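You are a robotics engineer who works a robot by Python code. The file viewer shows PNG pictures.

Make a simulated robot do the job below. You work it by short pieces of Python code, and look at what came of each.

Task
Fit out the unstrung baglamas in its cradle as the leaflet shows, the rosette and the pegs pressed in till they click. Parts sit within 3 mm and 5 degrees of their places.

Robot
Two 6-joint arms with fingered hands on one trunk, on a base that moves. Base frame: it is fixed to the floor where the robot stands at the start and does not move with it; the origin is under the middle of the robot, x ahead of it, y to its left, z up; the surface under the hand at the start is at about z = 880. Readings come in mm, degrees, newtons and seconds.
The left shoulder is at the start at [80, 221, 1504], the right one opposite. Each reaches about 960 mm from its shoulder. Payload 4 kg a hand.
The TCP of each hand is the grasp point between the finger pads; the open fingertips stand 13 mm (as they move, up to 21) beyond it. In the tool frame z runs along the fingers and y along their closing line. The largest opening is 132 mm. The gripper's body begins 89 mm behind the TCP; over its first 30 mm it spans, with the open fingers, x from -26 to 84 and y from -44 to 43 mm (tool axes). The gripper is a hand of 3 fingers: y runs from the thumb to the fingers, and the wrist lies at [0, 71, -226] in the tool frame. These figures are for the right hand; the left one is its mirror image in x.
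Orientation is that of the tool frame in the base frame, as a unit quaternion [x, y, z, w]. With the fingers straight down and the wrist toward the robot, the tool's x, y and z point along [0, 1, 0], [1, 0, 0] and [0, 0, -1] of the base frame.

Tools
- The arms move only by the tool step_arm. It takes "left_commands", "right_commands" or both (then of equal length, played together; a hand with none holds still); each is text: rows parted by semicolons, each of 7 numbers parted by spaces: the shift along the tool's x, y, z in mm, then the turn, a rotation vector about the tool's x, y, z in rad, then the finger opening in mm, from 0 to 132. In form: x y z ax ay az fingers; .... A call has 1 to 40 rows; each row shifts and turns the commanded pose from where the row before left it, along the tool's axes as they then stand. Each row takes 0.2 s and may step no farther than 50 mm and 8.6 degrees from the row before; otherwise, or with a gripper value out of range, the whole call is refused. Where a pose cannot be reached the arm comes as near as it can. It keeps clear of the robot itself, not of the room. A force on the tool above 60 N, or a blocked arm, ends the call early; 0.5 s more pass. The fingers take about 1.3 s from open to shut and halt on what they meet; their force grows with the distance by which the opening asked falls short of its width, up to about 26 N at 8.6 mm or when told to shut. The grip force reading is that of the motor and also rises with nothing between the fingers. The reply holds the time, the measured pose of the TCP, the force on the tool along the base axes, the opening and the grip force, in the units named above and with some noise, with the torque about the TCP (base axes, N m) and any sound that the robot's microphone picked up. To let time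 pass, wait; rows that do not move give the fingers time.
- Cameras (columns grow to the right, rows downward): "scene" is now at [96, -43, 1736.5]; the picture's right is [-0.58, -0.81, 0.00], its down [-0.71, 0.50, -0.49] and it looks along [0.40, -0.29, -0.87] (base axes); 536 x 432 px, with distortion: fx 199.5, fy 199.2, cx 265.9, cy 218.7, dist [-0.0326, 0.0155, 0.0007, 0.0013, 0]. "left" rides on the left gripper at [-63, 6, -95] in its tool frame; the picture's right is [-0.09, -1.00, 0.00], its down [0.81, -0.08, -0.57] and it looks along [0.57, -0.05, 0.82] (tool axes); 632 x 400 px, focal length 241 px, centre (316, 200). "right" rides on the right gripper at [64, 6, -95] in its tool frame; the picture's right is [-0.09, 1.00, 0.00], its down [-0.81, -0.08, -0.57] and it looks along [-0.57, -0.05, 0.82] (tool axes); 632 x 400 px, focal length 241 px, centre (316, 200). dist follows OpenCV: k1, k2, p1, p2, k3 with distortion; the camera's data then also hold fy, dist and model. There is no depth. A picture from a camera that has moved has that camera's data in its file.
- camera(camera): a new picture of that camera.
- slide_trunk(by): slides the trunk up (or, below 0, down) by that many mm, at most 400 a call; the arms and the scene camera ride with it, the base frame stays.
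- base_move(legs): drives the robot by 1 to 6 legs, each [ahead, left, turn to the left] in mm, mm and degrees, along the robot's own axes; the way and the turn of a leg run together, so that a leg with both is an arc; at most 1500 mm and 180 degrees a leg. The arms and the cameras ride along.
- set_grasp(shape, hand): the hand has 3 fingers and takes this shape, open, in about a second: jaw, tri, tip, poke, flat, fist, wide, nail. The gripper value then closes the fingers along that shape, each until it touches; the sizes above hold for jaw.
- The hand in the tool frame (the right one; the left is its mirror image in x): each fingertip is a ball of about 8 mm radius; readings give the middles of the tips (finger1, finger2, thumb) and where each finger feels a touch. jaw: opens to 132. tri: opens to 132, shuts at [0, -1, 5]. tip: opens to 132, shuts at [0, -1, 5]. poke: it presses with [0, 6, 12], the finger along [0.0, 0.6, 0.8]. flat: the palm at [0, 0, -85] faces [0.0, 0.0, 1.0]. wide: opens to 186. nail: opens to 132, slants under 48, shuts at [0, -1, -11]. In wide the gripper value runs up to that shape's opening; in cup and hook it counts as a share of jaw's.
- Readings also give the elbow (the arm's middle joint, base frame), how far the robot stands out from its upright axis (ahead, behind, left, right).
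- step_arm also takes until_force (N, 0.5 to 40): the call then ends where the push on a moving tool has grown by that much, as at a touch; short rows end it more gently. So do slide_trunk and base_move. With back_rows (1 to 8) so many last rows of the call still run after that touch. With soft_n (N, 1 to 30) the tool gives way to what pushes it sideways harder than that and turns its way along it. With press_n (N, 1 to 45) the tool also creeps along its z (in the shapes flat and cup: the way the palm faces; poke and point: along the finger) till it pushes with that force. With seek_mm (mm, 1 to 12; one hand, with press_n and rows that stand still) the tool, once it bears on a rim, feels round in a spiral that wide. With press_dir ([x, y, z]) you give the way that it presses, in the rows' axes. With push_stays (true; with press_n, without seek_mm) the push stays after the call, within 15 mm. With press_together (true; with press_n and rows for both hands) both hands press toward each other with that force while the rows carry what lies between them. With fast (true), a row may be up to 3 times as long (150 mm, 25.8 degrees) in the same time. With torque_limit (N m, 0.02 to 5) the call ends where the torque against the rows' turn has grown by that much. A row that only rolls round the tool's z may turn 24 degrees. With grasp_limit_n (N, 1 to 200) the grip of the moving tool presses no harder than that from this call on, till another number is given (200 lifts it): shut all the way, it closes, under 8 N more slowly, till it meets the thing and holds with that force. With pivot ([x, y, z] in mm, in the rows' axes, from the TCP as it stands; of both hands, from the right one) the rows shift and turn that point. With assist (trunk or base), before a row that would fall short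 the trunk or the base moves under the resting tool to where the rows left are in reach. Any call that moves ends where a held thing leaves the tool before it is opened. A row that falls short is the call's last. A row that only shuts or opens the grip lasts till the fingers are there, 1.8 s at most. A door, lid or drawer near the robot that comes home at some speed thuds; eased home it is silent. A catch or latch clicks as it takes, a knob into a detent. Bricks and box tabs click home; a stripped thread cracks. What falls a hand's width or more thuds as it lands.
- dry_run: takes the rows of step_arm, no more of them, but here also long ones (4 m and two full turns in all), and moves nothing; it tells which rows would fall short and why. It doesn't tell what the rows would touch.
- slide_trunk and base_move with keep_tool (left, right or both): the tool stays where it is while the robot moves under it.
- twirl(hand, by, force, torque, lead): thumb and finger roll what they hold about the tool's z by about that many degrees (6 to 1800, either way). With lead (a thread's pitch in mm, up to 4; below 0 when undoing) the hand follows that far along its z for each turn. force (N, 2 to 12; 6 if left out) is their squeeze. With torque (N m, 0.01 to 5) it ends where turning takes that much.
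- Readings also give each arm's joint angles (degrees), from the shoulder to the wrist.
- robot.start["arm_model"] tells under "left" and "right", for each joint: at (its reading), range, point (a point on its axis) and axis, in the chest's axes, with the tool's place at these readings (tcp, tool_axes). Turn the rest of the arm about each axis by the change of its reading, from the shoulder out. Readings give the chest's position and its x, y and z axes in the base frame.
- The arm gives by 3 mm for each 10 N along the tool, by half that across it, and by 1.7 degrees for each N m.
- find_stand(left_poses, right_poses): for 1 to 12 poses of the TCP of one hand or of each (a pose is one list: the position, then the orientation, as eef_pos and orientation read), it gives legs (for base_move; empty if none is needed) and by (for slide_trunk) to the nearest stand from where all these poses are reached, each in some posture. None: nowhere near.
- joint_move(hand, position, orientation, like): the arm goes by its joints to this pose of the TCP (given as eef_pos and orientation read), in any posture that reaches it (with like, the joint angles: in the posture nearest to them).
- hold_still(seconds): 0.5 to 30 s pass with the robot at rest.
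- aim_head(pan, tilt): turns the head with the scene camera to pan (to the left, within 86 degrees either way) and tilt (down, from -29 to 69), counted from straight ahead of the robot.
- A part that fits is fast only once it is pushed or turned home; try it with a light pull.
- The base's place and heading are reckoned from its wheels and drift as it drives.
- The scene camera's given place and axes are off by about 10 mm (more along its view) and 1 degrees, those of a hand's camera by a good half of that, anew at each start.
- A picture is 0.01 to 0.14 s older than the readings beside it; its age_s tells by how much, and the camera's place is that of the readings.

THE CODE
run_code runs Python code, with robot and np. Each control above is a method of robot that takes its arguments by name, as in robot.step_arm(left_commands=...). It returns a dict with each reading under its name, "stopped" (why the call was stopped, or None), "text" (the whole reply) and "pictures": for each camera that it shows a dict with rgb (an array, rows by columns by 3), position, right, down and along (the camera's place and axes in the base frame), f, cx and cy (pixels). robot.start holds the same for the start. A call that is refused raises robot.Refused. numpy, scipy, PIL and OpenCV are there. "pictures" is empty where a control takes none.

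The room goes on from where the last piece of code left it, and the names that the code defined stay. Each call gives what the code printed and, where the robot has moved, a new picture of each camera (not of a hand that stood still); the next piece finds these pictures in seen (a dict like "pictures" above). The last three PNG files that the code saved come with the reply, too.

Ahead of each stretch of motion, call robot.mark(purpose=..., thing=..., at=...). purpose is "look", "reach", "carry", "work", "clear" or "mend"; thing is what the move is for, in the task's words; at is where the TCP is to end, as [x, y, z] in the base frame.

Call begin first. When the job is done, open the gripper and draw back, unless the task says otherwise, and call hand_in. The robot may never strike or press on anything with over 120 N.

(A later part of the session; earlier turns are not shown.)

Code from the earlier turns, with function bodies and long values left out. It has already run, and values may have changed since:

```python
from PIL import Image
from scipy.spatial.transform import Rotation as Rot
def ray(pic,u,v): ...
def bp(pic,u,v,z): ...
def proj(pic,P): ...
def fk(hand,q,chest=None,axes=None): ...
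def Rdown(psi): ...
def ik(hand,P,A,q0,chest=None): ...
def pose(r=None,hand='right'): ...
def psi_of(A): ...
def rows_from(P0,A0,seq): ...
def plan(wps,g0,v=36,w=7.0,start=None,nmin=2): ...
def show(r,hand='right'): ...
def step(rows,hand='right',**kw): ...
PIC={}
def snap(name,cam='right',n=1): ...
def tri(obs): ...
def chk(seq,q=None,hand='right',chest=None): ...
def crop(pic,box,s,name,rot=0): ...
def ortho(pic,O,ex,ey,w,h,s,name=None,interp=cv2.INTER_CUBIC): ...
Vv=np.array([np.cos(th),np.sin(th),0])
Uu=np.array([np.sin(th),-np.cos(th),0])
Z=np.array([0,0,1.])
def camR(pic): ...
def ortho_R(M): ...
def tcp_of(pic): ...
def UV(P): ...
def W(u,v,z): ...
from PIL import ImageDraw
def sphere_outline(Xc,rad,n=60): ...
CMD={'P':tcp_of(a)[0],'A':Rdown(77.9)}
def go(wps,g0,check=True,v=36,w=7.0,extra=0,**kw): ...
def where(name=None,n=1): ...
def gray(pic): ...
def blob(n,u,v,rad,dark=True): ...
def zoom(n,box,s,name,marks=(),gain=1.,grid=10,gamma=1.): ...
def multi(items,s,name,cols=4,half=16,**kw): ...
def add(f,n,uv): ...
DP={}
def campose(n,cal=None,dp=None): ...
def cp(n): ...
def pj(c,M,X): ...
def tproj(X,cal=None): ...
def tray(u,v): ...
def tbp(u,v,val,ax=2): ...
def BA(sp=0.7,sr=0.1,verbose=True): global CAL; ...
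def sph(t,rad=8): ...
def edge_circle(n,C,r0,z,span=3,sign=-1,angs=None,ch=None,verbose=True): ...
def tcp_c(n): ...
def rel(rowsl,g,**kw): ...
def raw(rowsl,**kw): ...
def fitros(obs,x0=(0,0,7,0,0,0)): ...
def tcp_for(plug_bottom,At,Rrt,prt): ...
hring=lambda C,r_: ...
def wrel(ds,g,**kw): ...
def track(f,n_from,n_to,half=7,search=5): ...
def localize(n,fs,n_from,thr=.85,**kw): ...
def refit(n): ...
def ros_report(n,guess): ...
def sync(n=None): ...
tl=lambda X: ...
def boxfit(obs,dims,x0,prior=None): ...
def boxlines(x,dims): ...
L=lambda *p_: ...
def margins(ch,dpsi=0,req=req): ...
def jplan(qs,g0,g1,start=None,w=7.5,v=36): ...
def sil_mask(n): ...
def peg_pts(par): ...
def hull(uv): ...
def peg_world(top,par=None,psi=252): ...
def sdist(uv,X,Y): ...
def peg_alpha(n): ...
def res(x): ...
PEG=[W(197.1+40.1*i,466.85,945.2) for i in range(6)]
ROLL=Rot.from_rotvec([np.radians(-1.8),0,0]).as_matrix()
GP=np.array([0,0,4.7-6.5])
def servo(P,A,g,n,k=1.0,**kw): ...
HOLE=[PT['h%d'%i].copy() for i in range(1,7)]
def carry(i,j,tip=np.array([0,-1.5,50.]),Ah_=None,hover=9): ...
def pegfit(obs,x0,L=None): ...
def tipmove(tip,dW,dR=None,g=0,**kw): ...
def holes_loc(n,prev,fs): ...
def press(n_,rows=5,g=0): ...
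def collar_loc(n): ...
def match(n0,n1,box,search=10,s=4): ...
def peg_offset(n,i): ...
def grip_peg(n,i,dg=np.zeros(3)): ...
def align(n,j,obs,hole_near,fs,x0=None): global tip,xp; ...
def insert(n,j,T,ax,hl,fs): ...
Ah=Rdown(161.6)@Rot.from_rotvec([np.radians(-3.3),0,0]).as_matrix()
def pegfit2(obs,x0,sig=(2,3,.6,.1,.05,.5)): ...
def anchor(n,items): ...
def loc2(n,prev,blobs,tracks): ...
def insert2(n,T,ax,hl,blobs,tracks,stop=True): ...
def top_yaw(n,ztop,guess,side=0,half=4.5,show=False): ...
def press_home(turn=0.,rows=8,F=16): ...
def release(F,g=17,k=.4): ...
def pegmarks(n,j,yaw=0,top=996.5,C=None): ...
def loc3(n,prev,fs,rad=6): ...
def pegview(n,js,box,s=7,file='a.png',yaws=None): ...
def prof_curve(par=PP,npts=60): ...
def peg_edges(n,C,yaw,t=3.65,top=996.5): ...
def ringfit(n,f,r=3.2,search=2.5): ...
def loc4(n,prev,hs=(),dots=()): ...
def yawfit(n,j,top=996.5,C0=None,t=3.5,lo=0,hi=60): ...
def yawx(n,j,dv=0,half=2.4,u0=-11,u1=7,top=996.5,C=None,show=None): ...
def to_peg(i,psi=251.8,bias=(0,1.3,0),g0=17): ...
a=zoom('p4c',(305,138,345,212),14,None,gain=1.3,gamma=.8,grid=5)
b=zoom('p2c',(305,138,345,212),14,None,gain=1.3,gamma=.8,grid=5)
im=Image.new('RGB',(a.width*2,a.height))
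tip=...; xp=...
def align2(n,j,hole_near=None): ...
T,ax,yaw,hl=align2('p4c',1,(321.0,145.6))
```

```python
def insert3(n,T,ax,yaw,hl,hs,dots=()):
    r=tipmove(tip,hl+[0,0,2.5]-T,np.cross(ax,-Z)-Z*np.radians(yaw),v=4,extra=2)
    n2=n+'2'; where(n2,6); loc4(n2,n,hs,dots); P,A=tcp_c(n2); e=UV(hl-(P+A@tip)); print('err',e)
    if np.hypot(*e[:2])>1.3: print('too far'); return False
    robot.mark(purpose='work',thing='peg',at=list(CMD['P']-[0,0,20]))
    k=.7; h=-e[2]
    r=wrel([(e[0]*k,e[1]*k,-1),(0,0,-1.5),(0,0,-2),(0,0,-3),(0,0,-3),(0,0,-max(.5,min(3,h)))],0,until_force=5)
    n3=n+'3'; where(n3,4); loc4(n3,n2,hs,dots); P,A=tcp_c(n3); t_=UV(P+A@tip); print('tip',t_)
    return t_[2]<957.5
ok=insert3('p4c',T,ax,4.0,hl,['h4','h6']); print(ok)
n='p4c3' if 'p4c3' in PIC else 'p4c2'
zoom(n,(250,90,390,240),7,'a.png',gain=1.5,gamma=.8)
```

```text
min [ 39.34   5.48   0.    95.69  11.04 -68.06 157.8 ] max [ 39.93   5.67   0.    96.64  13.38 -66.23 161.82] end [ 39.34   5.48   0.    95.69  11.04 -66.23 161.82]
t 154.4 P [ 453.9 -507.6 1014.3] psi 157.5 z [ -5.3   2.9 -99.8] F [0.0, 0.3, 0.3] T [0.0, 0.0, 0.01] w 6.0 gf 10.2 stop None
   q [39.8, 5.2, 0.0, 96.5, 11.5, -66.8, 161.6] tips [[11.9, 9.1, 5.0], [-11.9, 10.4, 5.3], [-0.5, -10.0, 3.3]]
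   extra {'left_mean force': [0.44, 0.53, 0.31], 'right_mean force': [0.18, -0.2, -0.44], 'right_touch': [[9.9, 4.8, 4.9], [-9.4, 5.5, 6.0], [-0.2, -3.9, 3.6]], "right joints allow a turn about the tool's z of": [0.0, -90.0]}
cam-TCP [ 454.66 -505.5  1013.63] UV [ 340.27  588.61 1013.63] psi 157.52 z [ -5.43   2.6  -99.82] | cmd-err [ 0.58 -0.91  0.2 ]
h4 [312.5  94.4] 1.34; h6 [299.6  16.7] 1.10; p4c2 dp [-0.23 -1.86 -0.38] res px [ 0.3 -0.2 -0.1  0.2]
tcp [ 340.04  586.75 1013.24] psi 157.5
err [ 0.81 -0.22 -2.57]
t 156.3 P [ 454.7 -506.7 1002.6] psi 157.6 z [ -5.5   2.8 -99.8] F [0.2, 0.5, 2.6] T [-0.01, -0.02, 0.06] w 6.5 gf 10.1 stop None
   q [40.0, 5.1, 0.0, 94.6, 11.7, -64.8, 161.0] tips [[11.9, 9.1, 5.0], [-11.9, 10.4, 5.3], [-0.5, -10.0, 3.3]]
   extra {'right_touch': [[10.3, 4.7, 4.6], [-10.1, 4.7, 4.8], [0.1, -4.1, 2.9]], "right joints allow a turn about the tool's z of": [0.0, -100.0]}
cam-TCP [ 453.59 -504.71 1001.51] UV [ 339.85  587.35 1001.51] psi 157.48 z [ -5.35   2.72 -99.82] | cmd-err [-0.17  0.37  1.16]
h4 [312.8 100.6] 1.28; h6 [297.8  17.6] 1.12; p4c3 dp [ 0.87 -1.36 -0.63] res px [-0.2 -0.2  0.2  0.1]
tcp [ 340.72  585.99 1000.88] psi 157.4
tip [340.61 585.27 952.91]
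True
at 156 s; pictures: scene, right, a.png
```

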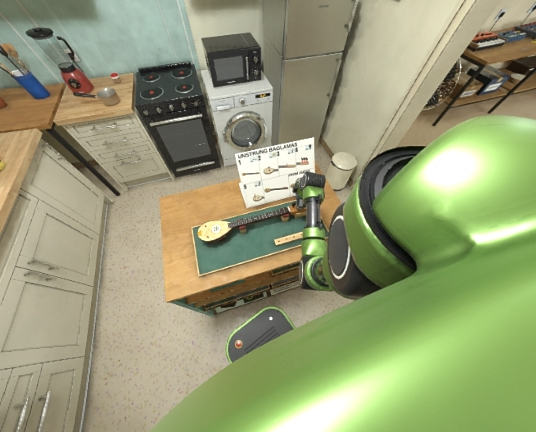

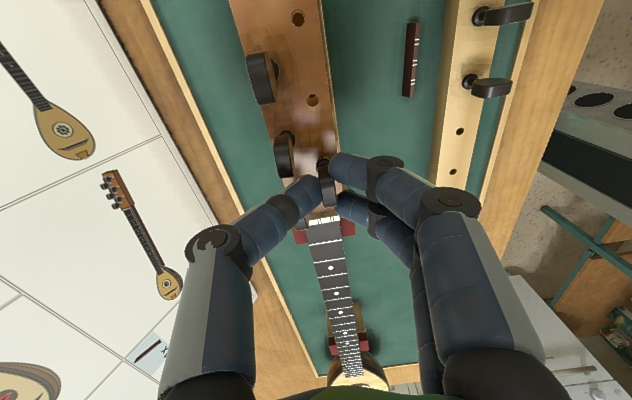

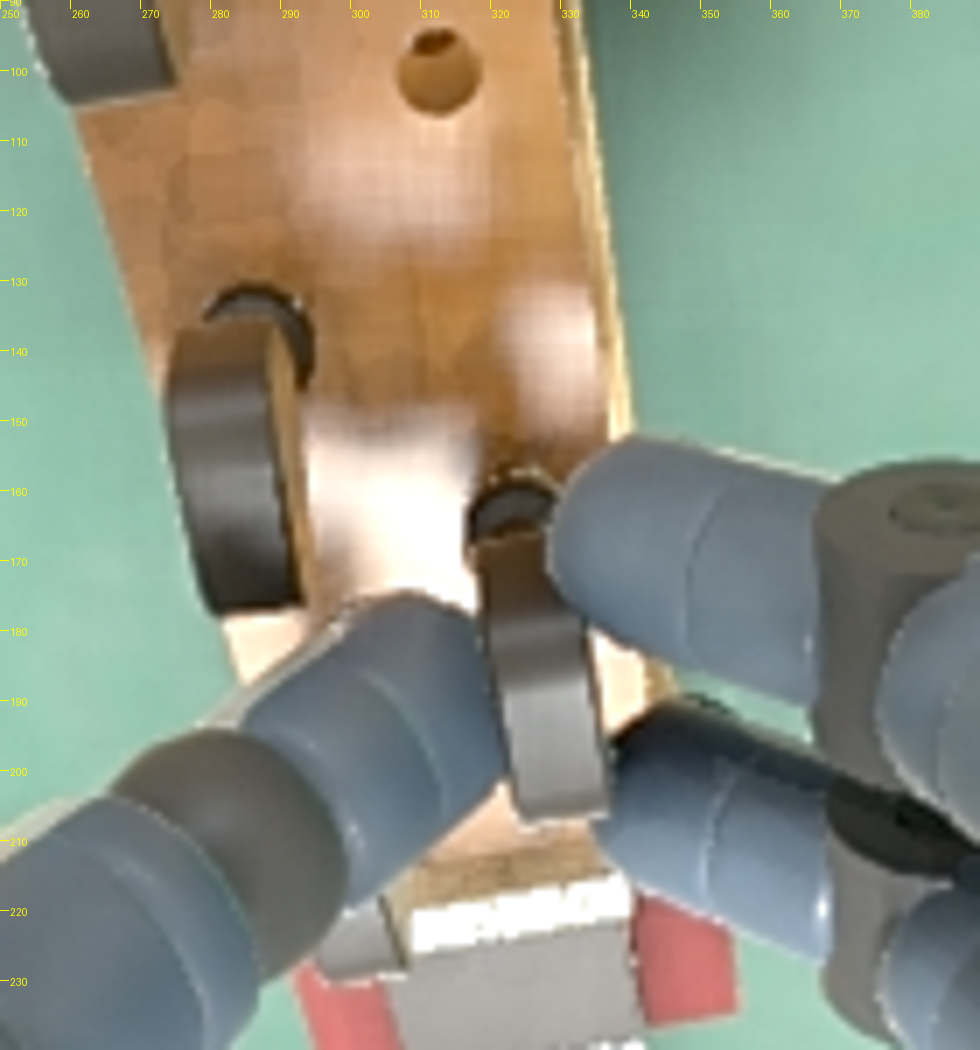

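```python
r=press_home(0.)
where('p4d',6); loc4('p4d','p4c3',['h4','h6'])
print(r['right_touch'] if 'right_touch' in r else None)
ms=[]
for j in (2,1):
    b=yawfit('p4d',j); ms+=peg_edges('p4d',HOLE[j]+b[2]*Vv,b[1],b[3])
zoom('p4d',(250,90,390,240),7,'a.png',gain=1.5,gamma=.8,marks=ms)
```

```text
t 158.1 P [ 454.2 -507.   993.5] psi 157.6 z [ -5.    2.4 -99.8] F [0.2, 1.5, 14.6] T [-0.01, 0.01, 0.02] w 5.9 gf 22.1 stop None
   q [40.0, 5.2, 0.0, 92.7, 11.9, -62.9, 160.6] tips [[12.1, 8.9, 3.6], [-12.0, 9.9, 4.0], [-0.1, -8.4, 3.3]]
   extra {'left_mean force': [0.23, 0.08, 0.12], 'right_mean force': [-0.34, 1.32, 8.13], 'right_touch': [[10.2, 4.0, 3.8], [-9.3, 4.7, 3.0], [1.1, -3.8, 3.6]], "right joints allow a turn about the tool's z of": [0.0, -100.0], 'heard': 'snap'}
HEARD snap
cam-TCP [ 454.04 -504.59  992.27] UV [339.59 587.74 992.27] psi 157.45 z [ -5.     2.34 -99.85] | cmd-err [ 0.28  0.49 -8.08]
h4 [314.2 103.9] 1.23; h6 [299.1  16.1] 1.19; p4d dp [ 0.88 -1.32 -0.33] res px [ 0.1 -0.1  0.   0. ]
tcp [340.47 586.42 991.94] psi 157.4
[[10.2, 4.0, 3.8], [-9.3, 4.7, 3.0], [1.1, -3.8, 3.6]]
peg 2 yaw -5.5 dv 0.5 score 1.598 near [-6.0, -5.5, -5.0]
peg 1 yaw -2.0 dv -0.1 score 1.487 near [-2.5, -2.0, -1.5]
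at 158 s; pictures: scene, right, a.png
```

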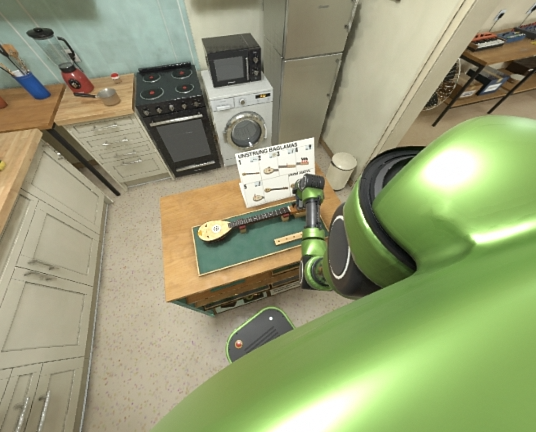

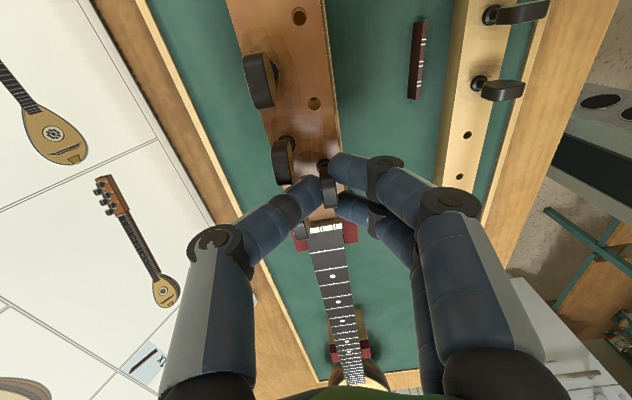

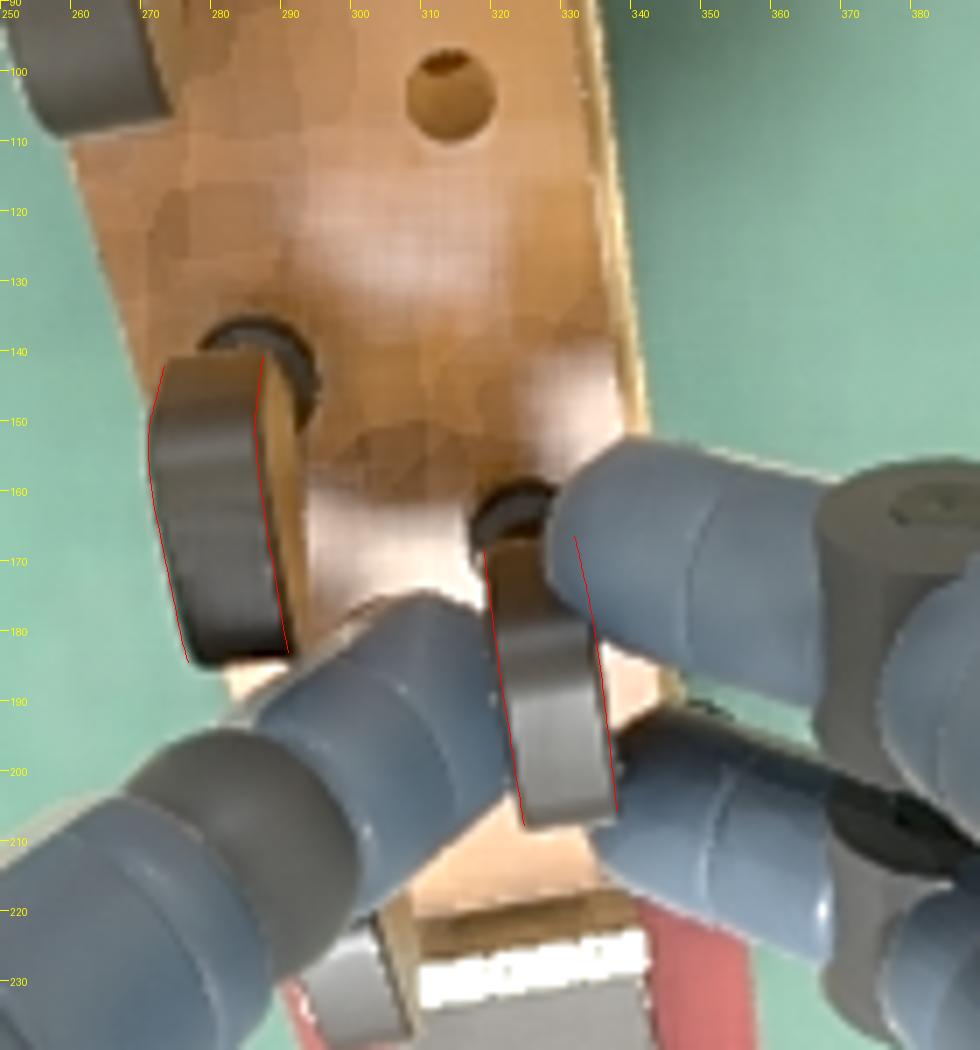

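```python
ims=[]
for n in('p4c','p4c2','p4c3','p4d'):
    print(n,UV(cp(n)['position']))
    for j in (4,2):
        b=yawfit(n,j)
    im=ortho(cp(n),W(335,620,996.5),Uu,-Vv,85,45,7)
    im=Image.fromarray(np.clip((im/255.*1.6)**.8*255,0,255).astype(np.uint8)); d=ImageDraw.Draw(im)
    for v in (605.3+3.65,605.3-3.65): d.line([(0,(620-v)*7),(im.width,(620-v)*7)],fill='red')
    ims.append(im)
o=Image.new('RGB',(ims[0].width*2,ims[0].height*2))
for k,im in enumerate(ims): o.paste(im,(k%2*im.width,k//2*im.height))
o.save('a.png')
```

```text
p4c [ 412.68  589.84 1126.23]
peg 4 yaw -0.5 dv 0.2 score 1.318 near [-2.0, -1.5, -1.0, -0.5, 0.0, 0.5]
peg 2 yaw -4.0 dv -0.4 score 1.910 near [-5.0, -4.5, -4.0, -3.5]
p4c2 [ 410.26  586.49 1118.19]
peg 4 yaw -1.5 dv 0.5 score 1.230 near [-2.0, -1.5, -1.0]
peg 2 yaw -4.5 dv -0.2 score 1.577 near [-5.0, -4.5, -4.0]
p4c3 [ 411.06  585.54 1105.75]
peg 4 yaw -2.0 dv 0.2 score 1.156 near [-2.5, -2.0, -1.5]
peg 2 yaw -5.5 dv -0.1 score 1.540 near [-6.0, -5.5, -5.0]
p4d [ 410.54  585.51 1096.99]
peg 4 yaw -2.0 dv 0.2 score 1.210 near [-2.5, -2.0, -1.5]
peg 2 yaw -5.5 dv 0.5 score 1.598 near [-6.0, -5.5, -5.0]
at 158 s; pictures: a.png
```

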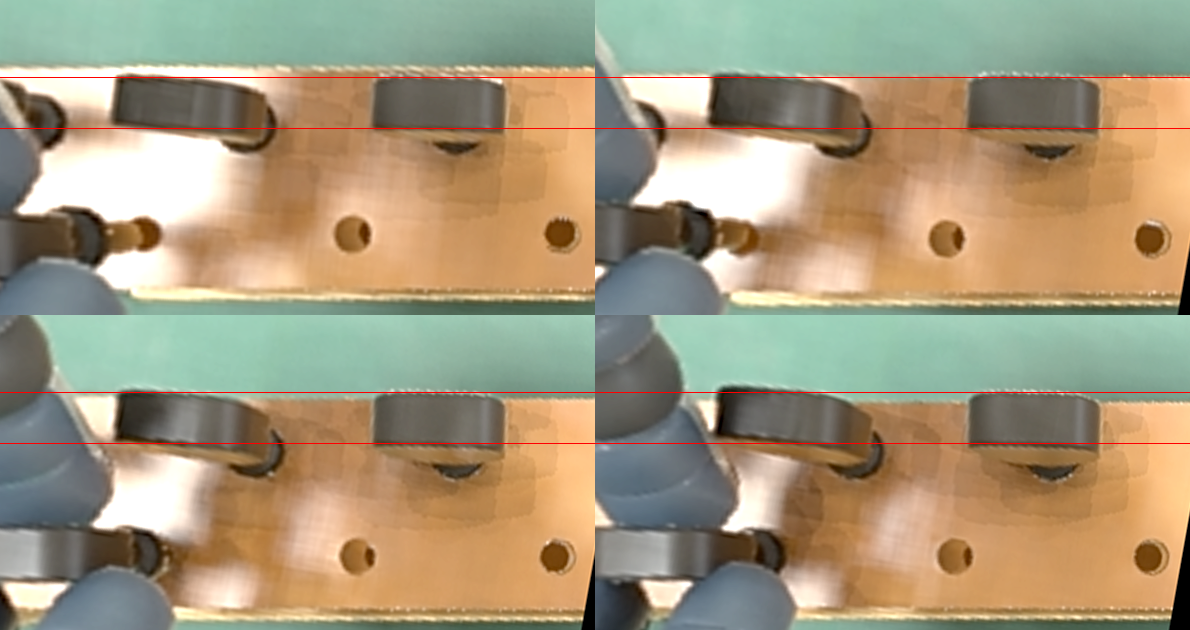

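```python
def release2(F,turn=0.,g=14,k=.4):
    up=CMD['A'].T@Z*F*k; w=CMD['A'].T@Z*np.radians(turn)
    robot.mark(purpose='clear',thing='peg',at=list(CMD['P']+[0,0,20]))
    r=step(f'{up[0]:.2f} {up[1]:.2f} {up[2]:.2f} {w[0]:.5f} {w[1]:.5f} {w[2]:.5f} 0; 0 0 0 0 0 0 0; 0 0 0 0 0 0 {g}; 0 0 0 0 0 0 {g}; 0 0 0 0 0 0 {g}')
    CMD['A']=CMD['A']@Rot.from_rotvec(w).as_matrix()
    P,A=tcp_of(snap('_')); print('after release',UV(P),'cmd',UV(CMD['P'])); CMD['P']=np.r_[(CMD['P'][:2]+P[:2])/2,P[2]]; return r
r=release2(14.6,1.5)
where('p4e',6); loc4('p4e','p4d',['h4','h6'])
ms=[]
for j in (2,1):
    b=yawfit('p4e',j); ms+=peg_edges('p4e',HOLE[j]+b[2]*Vv,b[1],b[3])
zoom('p4e',(250,110,390,250),7,'a.png',gain=1.5,gamma=.8,marks=ms)
```

```text
t 159.7 P [ 453.5 -507.   993.4] psi 159.0 z [ -5.2   2.3 -99.8] F [-0.2, 0.8, -0.1] T [-0.02, 0.02, 0.01] w 13.5 gf 0.0 stop None
   q [40.2, 4.8, 0.0, 93.3, 12.9, -63.4, 158.7] tips [[12.2, 13.0, 5.1], [-11.9, 13.1, 5.7], [0.1, -12.8, 3.0]]
   extra {'left_mean force': [-0.04, 0.09, -0.24], 'right_mean force': [0.22, 1.14, 1.47], 'right_touch': [None, None, [7.4, -17.0, 0.9]], "right joints allow a turn about the tool's z of": [10.0, -100.0]}
after release [341.13 587.5  992.25] cmd [ 340.14  587.63 1000.36]
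cam-TCP [ 453.33 -505.98  992.25] UV [341.13 587.5  992.25] psi 158.94 z [ -5.24   2.08 -99.84] | cmd-err [-0.21 -0.45  0.  ]
h4 [312.9 104.3] 1.24; h6 [299.3  16.2] 1.09; p4e dp [-0.62 -2.76 -0.23] res px [ 0.  -0.1  0.2  0.1]
tcp [340.51 584.74 992.02] psi 158.9
peg 2 yaw -6.0 dv 0.7 score 1.569 near [-6.5, -6.0, -5.5]
peg 1 yaw 2.5 dv -1.0 score 1.829 near [1.5, 2.0, 2.5, 3.0]
at 160 s; pictures: scene, right, a.png
```

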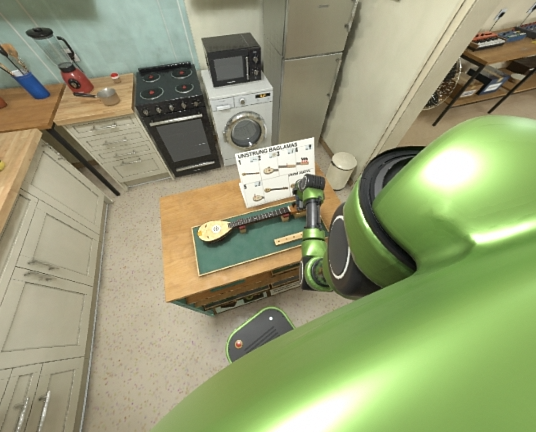

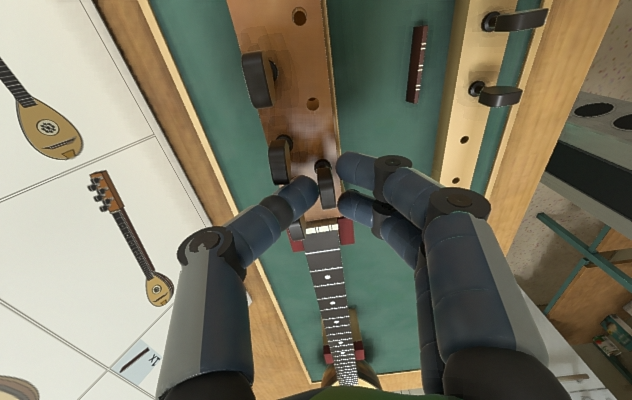

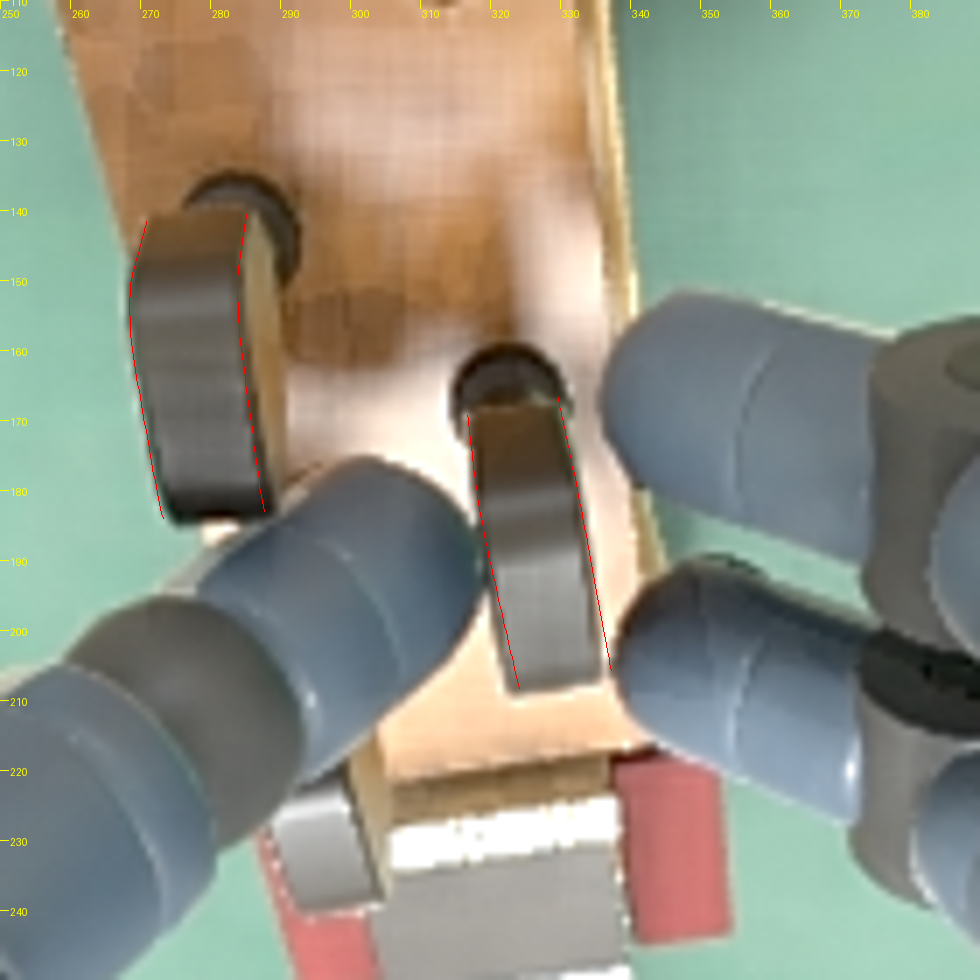

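```python
r=wrel([(-.7,0,3),(0,0,6),(0,0,9),(0,0,8),(0,0,0)],14)
where('p4f',8); loc4('p4f','p4c',['h4','h6'])
def pegtop(n,u0=305,w=120,s=9,file='a.png',gain=1.6):
    im=ortho(cp(n),W(u0,620,996.5),Uu,-Vv,w,48,s)
    im=Image.fromarray(np.clip((im/255.*gain)**.8*255,0,255).astype(np.uint8)); d=ImageDraw.Draw(im)
    for v in (605.3+3.65,605.3-3.65,585.6+3.65,585.6-3.65): d.line([(0,(620-v)*s),(im.width,(620-v)*s)],fill='red')
    if file: im.save(file)
    return im
for j in (4,2,1): yawfit('p4f',j)
pegtop('p4f')
```

```text
t 161.1 P [ 453.  -505.3 1018.2] psi 159.0 z [ -5.2   2.3 -99.8] F [-0.7, 0.4, 0.4] T [0.01, -0.03, 0.01] w 13.4 gf 0.1 stop None
   q [40.2, 4.9, 0.0, 97.3, 12.5, -67.4, 159.7] tips [[12.2, 15.1, 4.8], [-12.0, 14.3, 5.1], [-0.3, -15.7, 3.7]]
   extra {"right joints allow a turn about the tool's z of": [10.0, -90.0]}
cam-TCP [ 453.97 -504.53 1017.59] UV [ 339.55  587.66 1017.59] psi 158.89 z [ -5.04   2.06 -99.85] | cmd-err [ 0.21  0.34 -0.67]
h4 [310.1  94.8] 1.45; h6 [298.2  18.6] 1.08; p4f dp [ 0.88 -3.6  -0.88] res px [ 0.1 -0.4  0.2  0.2]
tcp [ 340.43  584.06 1016.71] psi 158.8
peg 4 yaw -2.0 dv 0.5 score 1.179 near [-2.5, -2.0, -1.5]
peg 2 yaw -4.0 dv 0.4 score 1.553 near [-5.0, -4.5, -4.0, -3.5]
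peg 1 yaw 0.5 dv -0.7 score 1.923 near [0.0, 0.5, 1.0]
at 161 s; pictures: scene, right, a.png
```

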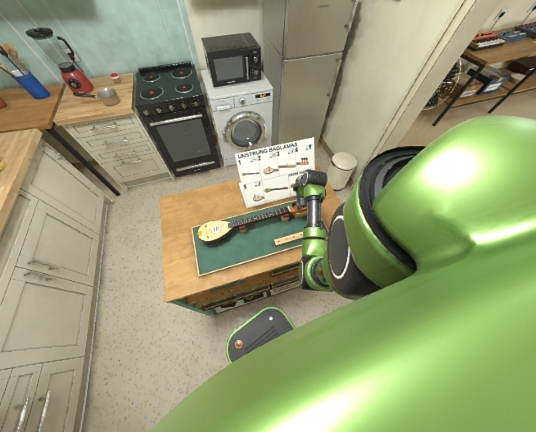

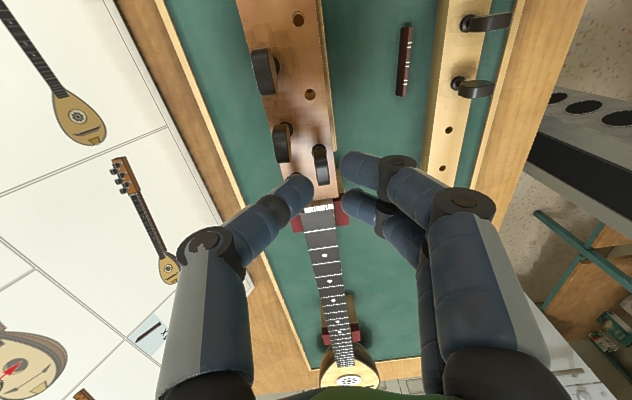

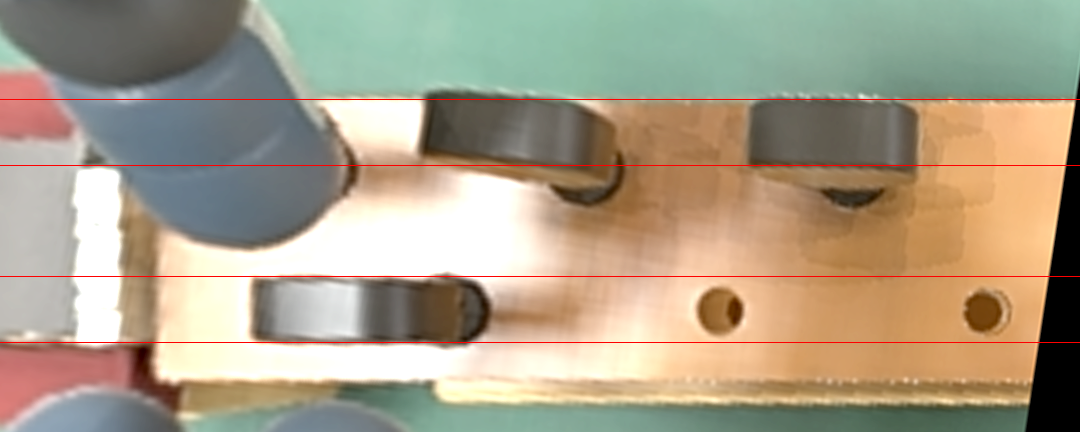

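```python
def to_peg(i,psi=251.8,bias=(-.5,0,-1),g0=14):
    P=CMD['P'].copy(); pu=UV(P); Ag_=Rdown(psi)@ROLL; tg=PEG[i]-Ag_@GP+W(*bias); tu=UV(tg)
    robot.mark(purpose='reach',thing='peg',at=list(tg))
    wps=[(W(pu[0]+.05*(tu[0]-pu[0]),pu[1]-12,1023),Rdown(166)@ROLL,17),(W(pu[0]+.4*(tu[0]-pu[0]),pu[1]-55,1018),Rdown(194)@ROLL,17),(W(tu[0],tu[1]+8,985),Rdown(min(psi,234))@ROLL,17),(W(tu[0],tu[1],964),Rdown(psi-2)@ROLL,17),(tg,Ag_,17)]
    return go(wps,g0,v=26,w=7.8,extra=2)
r=to_peg(4)
where('p5a',6); X=peg_offset('p5a',4)
zoom('p5a',(260,110,400,250),7,'a.png',gain=1.6,gamma=.8)
```

```text
min [  40.2     0.58    0.     86.52   14.32 -112.84   60.29] max [ 54.61   4.69   0.   101.29  38.75 -68.17 156.65] end [  53.99    3.16    0.     86.52   32.48 -110.93   60.29]
t 165.0 P [ 336.  -486.2  941.9] psi -108.3 z [  -0.6   -2.7 -100. ] F [-0.7, -0.6, 0.1] T [0.03, 0.02, 0.05] w 17.1 gf 0.1 stop None
   q [54.6, 3.2, 0.0, 86.3, 32.6, -111.0, 59.6] tips [[11.4, 15.7, 5.2], [-11.6, 17.0, 6.1], [0.1, -17.4, 3.8]]
   extra {'left_mean force': [-0.24, 0.1, 0.24], 'right_mean force': [0.18, 0.11, 0.15], "right joints allow a turn about the tool's z of": [110.0, -10.0]}
cam-TCP [ 335.86 -483.45  940.55] UV [356.   468.82 940.55] psi -108.26 z [ -0.71  -2.77 -99.96] | cmd-err [ 2.2   0.39 -1.85]
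peg top in tool [-1.43 -0.21 -4.61] score 0.93 by pose [-1.95  1.64 -4.61]
at 165 s; pictures: scene, right, a.png
```

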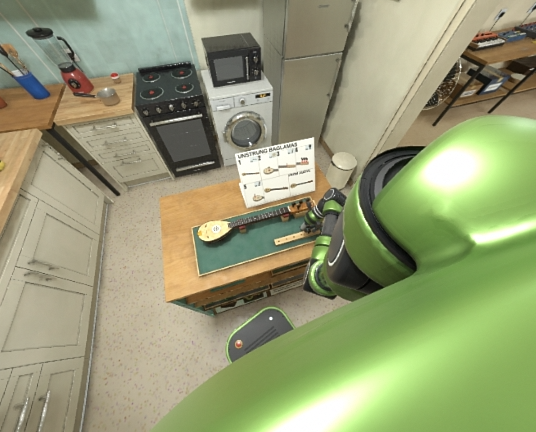

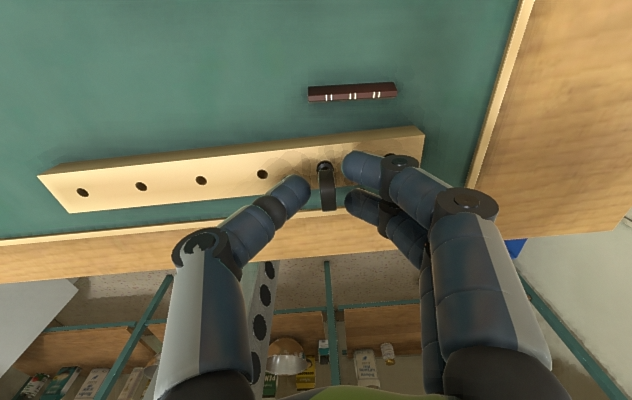

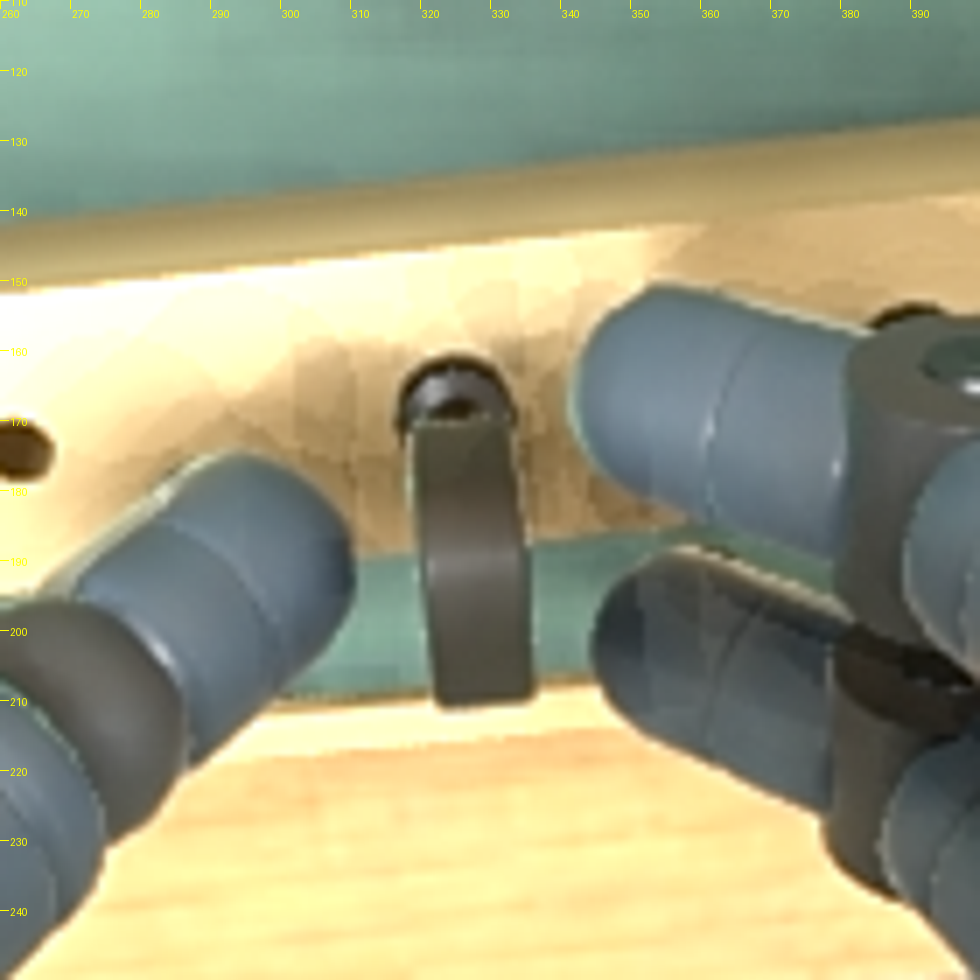

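```python
r=grip_peg('p5a',4,dg=np.array([0,0,.3]))
where('p5b',6); X=peg_offset('p5b',4)
multi_=[zoom(n,(295,140,365,220),7,None,gain=1.6,gamma=.8) for n in('p5b','p4b','p2b')]
im=Image.new('RGB',(1470,560))
for k in range(3): im.paste(multi_[k],(490*k,0))
im.save('a.png')
```

```text
peg top in tool [-1.43 -0.21 -4.61] score 0.93 by pose [-1.95  1.64 -4.61]
t 166.4 P [ 332.4 -484.8  945.3] psi -108.3 z [  -0.6   -2.7 -100. ] F [-1.0, -0.7, 0.1] T [-0.02, 0.02, -0.01] w 10.4 gf 7.3 stop None
   q [54.9, 2.9, 0.0, 87.2, 32.7, -111.8, 59.7] tips [[11.4, 11.5, 3.7], [-11.1, 10.5, 4.1], [-0.8, -11.2, 2.3]]
   extra {'left_mean force': [0.01, -0.07, -0.26], 'right_mean force': [-0.27, -0.37, 0.13], 'right_touch': [[11.1, 3.8, 3.8], [-8.9, 4.8, 5.3], [0.3, -3.3, 3.3]], "right joints allow a turn about the tool's z of": [110.0, 0.0]}
cam-TCP [ 332.23 -483.91  944.82] UV [357.56 465.51 944.82] psi -108.31 z [ -0.67  -2.79 -99.96] | cmd-err [-0.16 -0.75 -0.69]
peg top in tool [ 0.53 -0.92 -0.38] score 0.79 by pose [ 1.34 -0.06 -0.38]
at 166 s; pictures: scene, right, a.png
```

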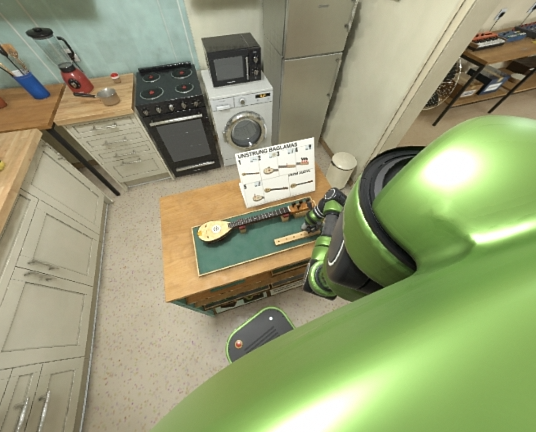

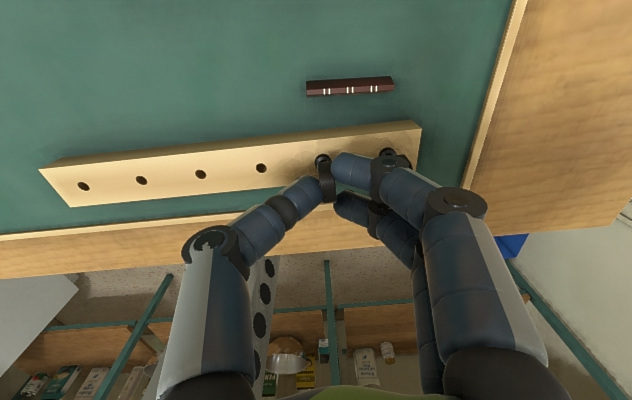

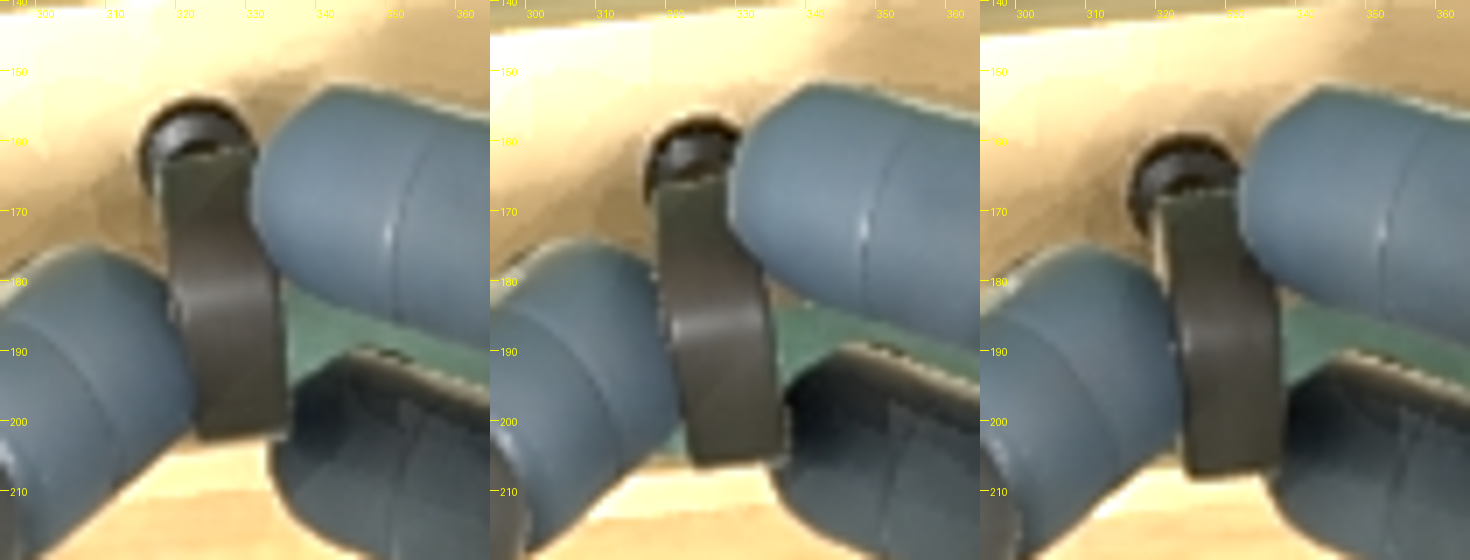

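```python
def carry(i,j,tip=np.array([0.8,-2,49.5]),Ah_=None,hover=9,psi0=251.8):
    Ah_=Ah if Ah_ is None else Ah_
    P=CMD['P'].copy(); tg=HOLE[j]+W(0,1.0,hover)-Ah_@tip; pu=UV(P); tu=UV(tg)
    zc=max(1034,tg[2]+8)
    wps=[(P+[0,0,10],Rdown(psi0-1)@ROLL,0),(P+[0,0,25],Rdown(psi0-6)@ROLL,0),(W(pu[0]+.05*(tu[0]-pu[0]),pu[1]+22,1008),Rdown(224)@ROLL,0),(W(pu[0]+.85*(tu[0]-pu[0]),tu[1]-45,zc),Rdown(182)@ROLL,0),(tg,Ah_,0)]
    robot.mark(purpose='carry',thing='peg',at=list(tg-[0,0,hover+14]))
    return go(wps,0,v=24,w=7.5,extra=2)
r=carry(4,3)
where('p5c',8)
loc4('p5c','p4f',['h6'])
a=zoom('p5c',(305,136,345,210),14,'a.png',gain=1.3,gamma=.8,grid=5)
print(pj(*campose('p5c'),HOLE[3]))
```

```text
min [  44.3     1.16    0.     89.11   16.24 -112.28   62.22] max [ 54.75   8.     0.   102.35  39.02 -69.   152.77] end [ 44.3    8.     0.    94.05  16.24 -69.   152.77]
t 169.9 P [ 441.2 -542.9 1022.9] psi 161.5 z [ -5.2   2.4 -99.8] F [0.0, -0.5, 0.2] T [0.03, -0.02, 0.0] w 10.3 gf 7.4 stop None
   q [45.4, 7.8, 0.0, 94.5, 17.3, -69.5, 151.9] tips [[11.4, 11.5, 3.7], [-11.1, 10.5, 4.1], [-0.8, -11.2, 2.3]]
   extra {'left_mean force': [-0.29, -0.09, -0.03], 'right_mean force': [-0.1, -0.41, -0.57], 'right_touch': [[10.5, 3.7, 3.5], [-8.1, 5.4, 4.4], [-0.3, -2.5, 3.1]], "right joints allow a turn about the tool's z of": [10.0, -90.0]}
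cam-TCP [ 441.3  -542.48 1021.93] UV [ 379.56  587.34 1021.93] psi 161.61 z [ -4.98   2.34 -99.85] | cmd-err [-0.62 -1.89  0.7 ]
h6 [313.9  93.2] 1.28; p5c dp [-0.34 -2.62  0.13] res px [0.3 0. ]
tcp [ 379.22  584.72 1022.06] psi 161.6
[[319.78 148.61]]
at 170 s; pictures: scene, right, a.png
```

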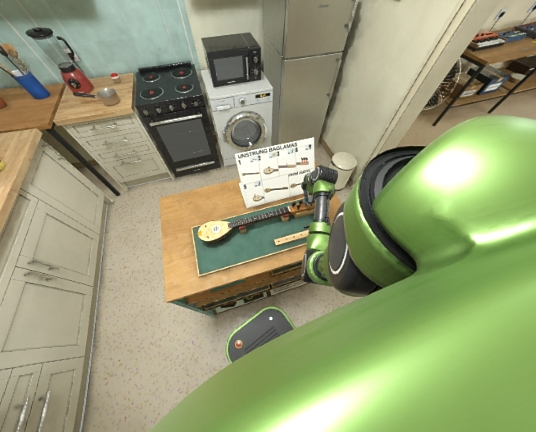

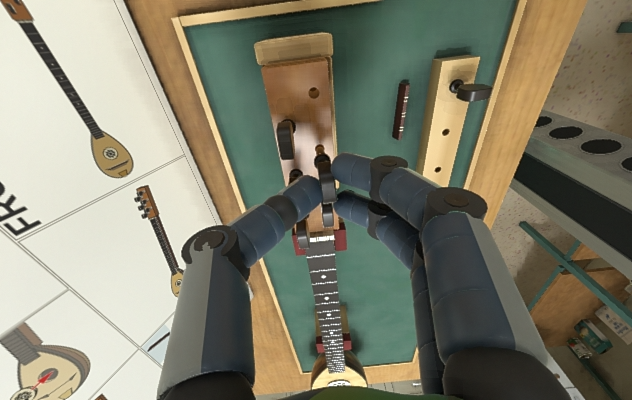

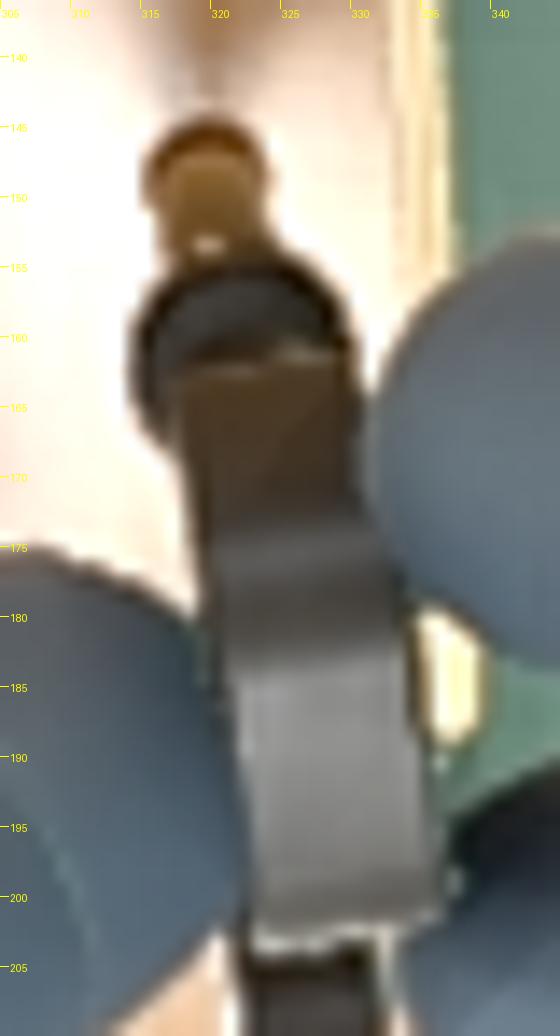

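```python
xp,tip=pegfit2([(329.5,202.0),(323.7,161.9),(322.2,154.4),(319.8,146.6),(327.6,183.0)],np.array([1,0,-.6,0.05,0,0.]))
T,ax,yaw,hl=align2('p5c',3,(319.6,144.3))
```

```text
top [ 1.59  0.16 -0.94] rot [ 4.11  0.74 -1.44] tip [ 2.2  -3.44 49.12] res [ 0.  -0.4  0.2  0.7 -0.5 -1.   0.3  0.6 -0.1  0. ]
hole seen [378.45 585.29 962.7 ]
tip [381.1  585.4  972.81] axis [  0.56   1.61 -99.99] yaw 1.0 hole map [378.36 585.48 962.7 ]
at 170 s; pictures: none, as the robot has not moved
```

```python
ok=insert3('p5c',T,ax*[0.5,0.5,1],1.0,hl,['h6']); print(ok)
n='p5c3' if 'p5c3' in PIC else 'p5c2'
zoom(n,(250,90,390,240),7,'a.png',gain=1.5,gamma=.8)
```

```text
min [ 43.84   7.94   0.    92.91  15.43 -68.89 152.91] max [ 44.26   7.95   0.    93.98  16.15 -67.94 154.03] end [ 43.84   7.95   0.    92.91  15.43 -67.94 154.03]
t 171.4 P [ 443.5 -541.1 1013.6] psi 160.9 z [ -5.9   2.7 -99.8] F [0.4, -0.5, 0.8] T [0.01, 0.01, 0.02] w 8.6 gf 7.0 stop None
   q [44.6, 7.9, 0.0, 93.0, 16.3, -68.2, 153.1] tips [[11.6, 11.3, 5.3], [-11.1, 10.5, 4.1], [-0.1, -9.5, 1.8]]
   extra {'left_mean force': [-0.17, -0.21, -0.25], 'right_mean force': [0.06, -0.24, 1.39], 'right_touch': [[11.1, 4.0, 4.0], [-7.3, 5.3, 4.5], [0.5, -2.7, 3.1]], "right joints allow a turn about the tool's z of": [10.0, -90.0]}
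cam-TCP [ 443.43 -540.32 1013.64] UV [ 376.84  588.69 1013.64] psi 160.89 z [ -5.93   2.75 -99.79] | cmd-err [ 0.32 -2.04  0.  ]
h6 [314.8  89.5] 1.24; p5c2 dp [-1.21 -2.35  0.31] res px [0.3 0.1]
tcp [ 375.63  586.34 1013.95] psi 160.9
err [ 0.91 -1.12 -1.99]
too far
False
at 171 s; pictures: scene, right, a.png
```

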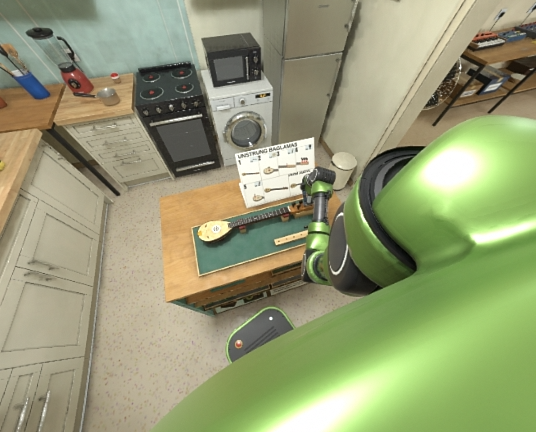

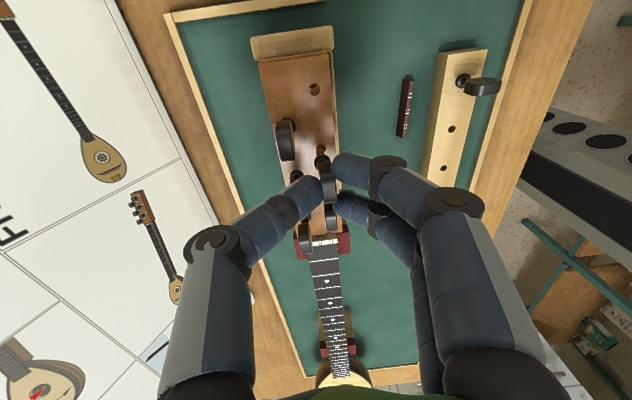

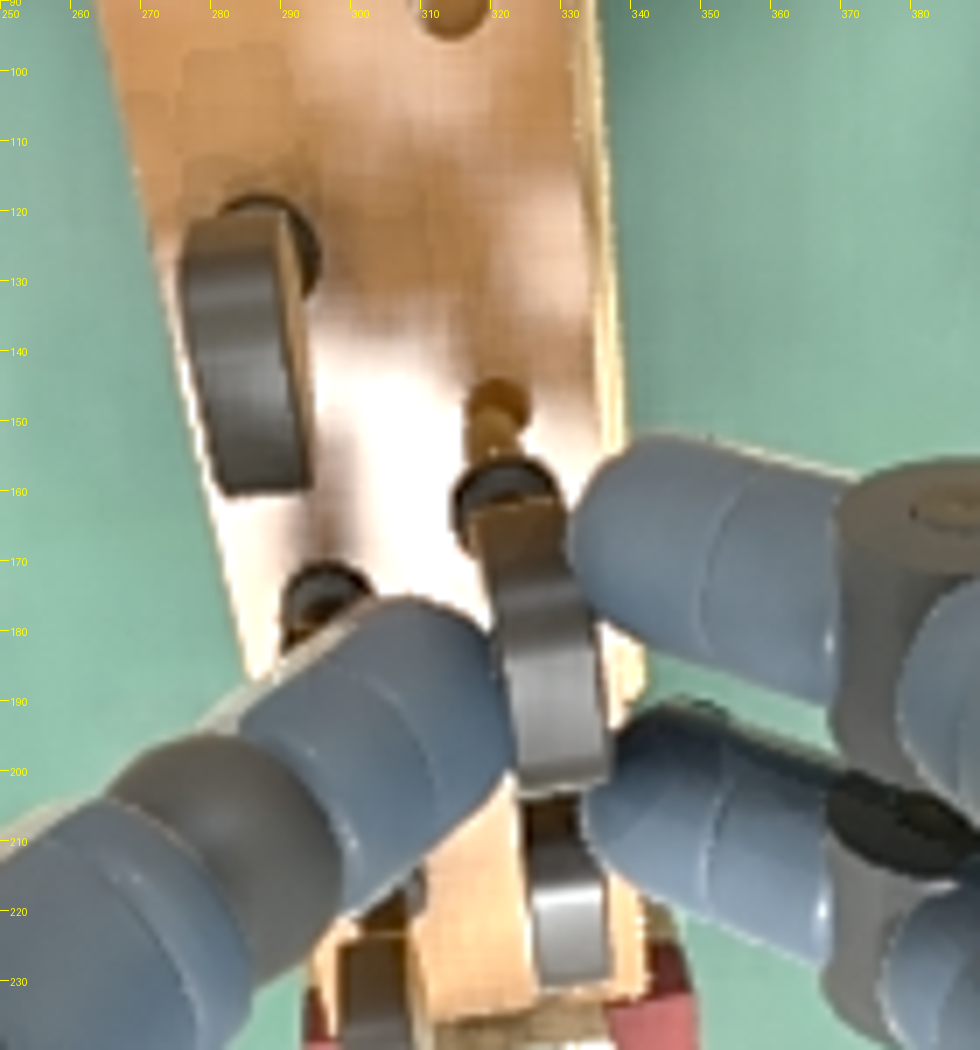

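```python
a=zoom('p5c2',(305,136,345,210),14,'a.png',gain=1.3,gamma=.8,grid=5,marks=[pj(*campose('p5c2'),hring(HOLE[3],3.2))])
```

```text
at 171 s; pictures: a.png
```

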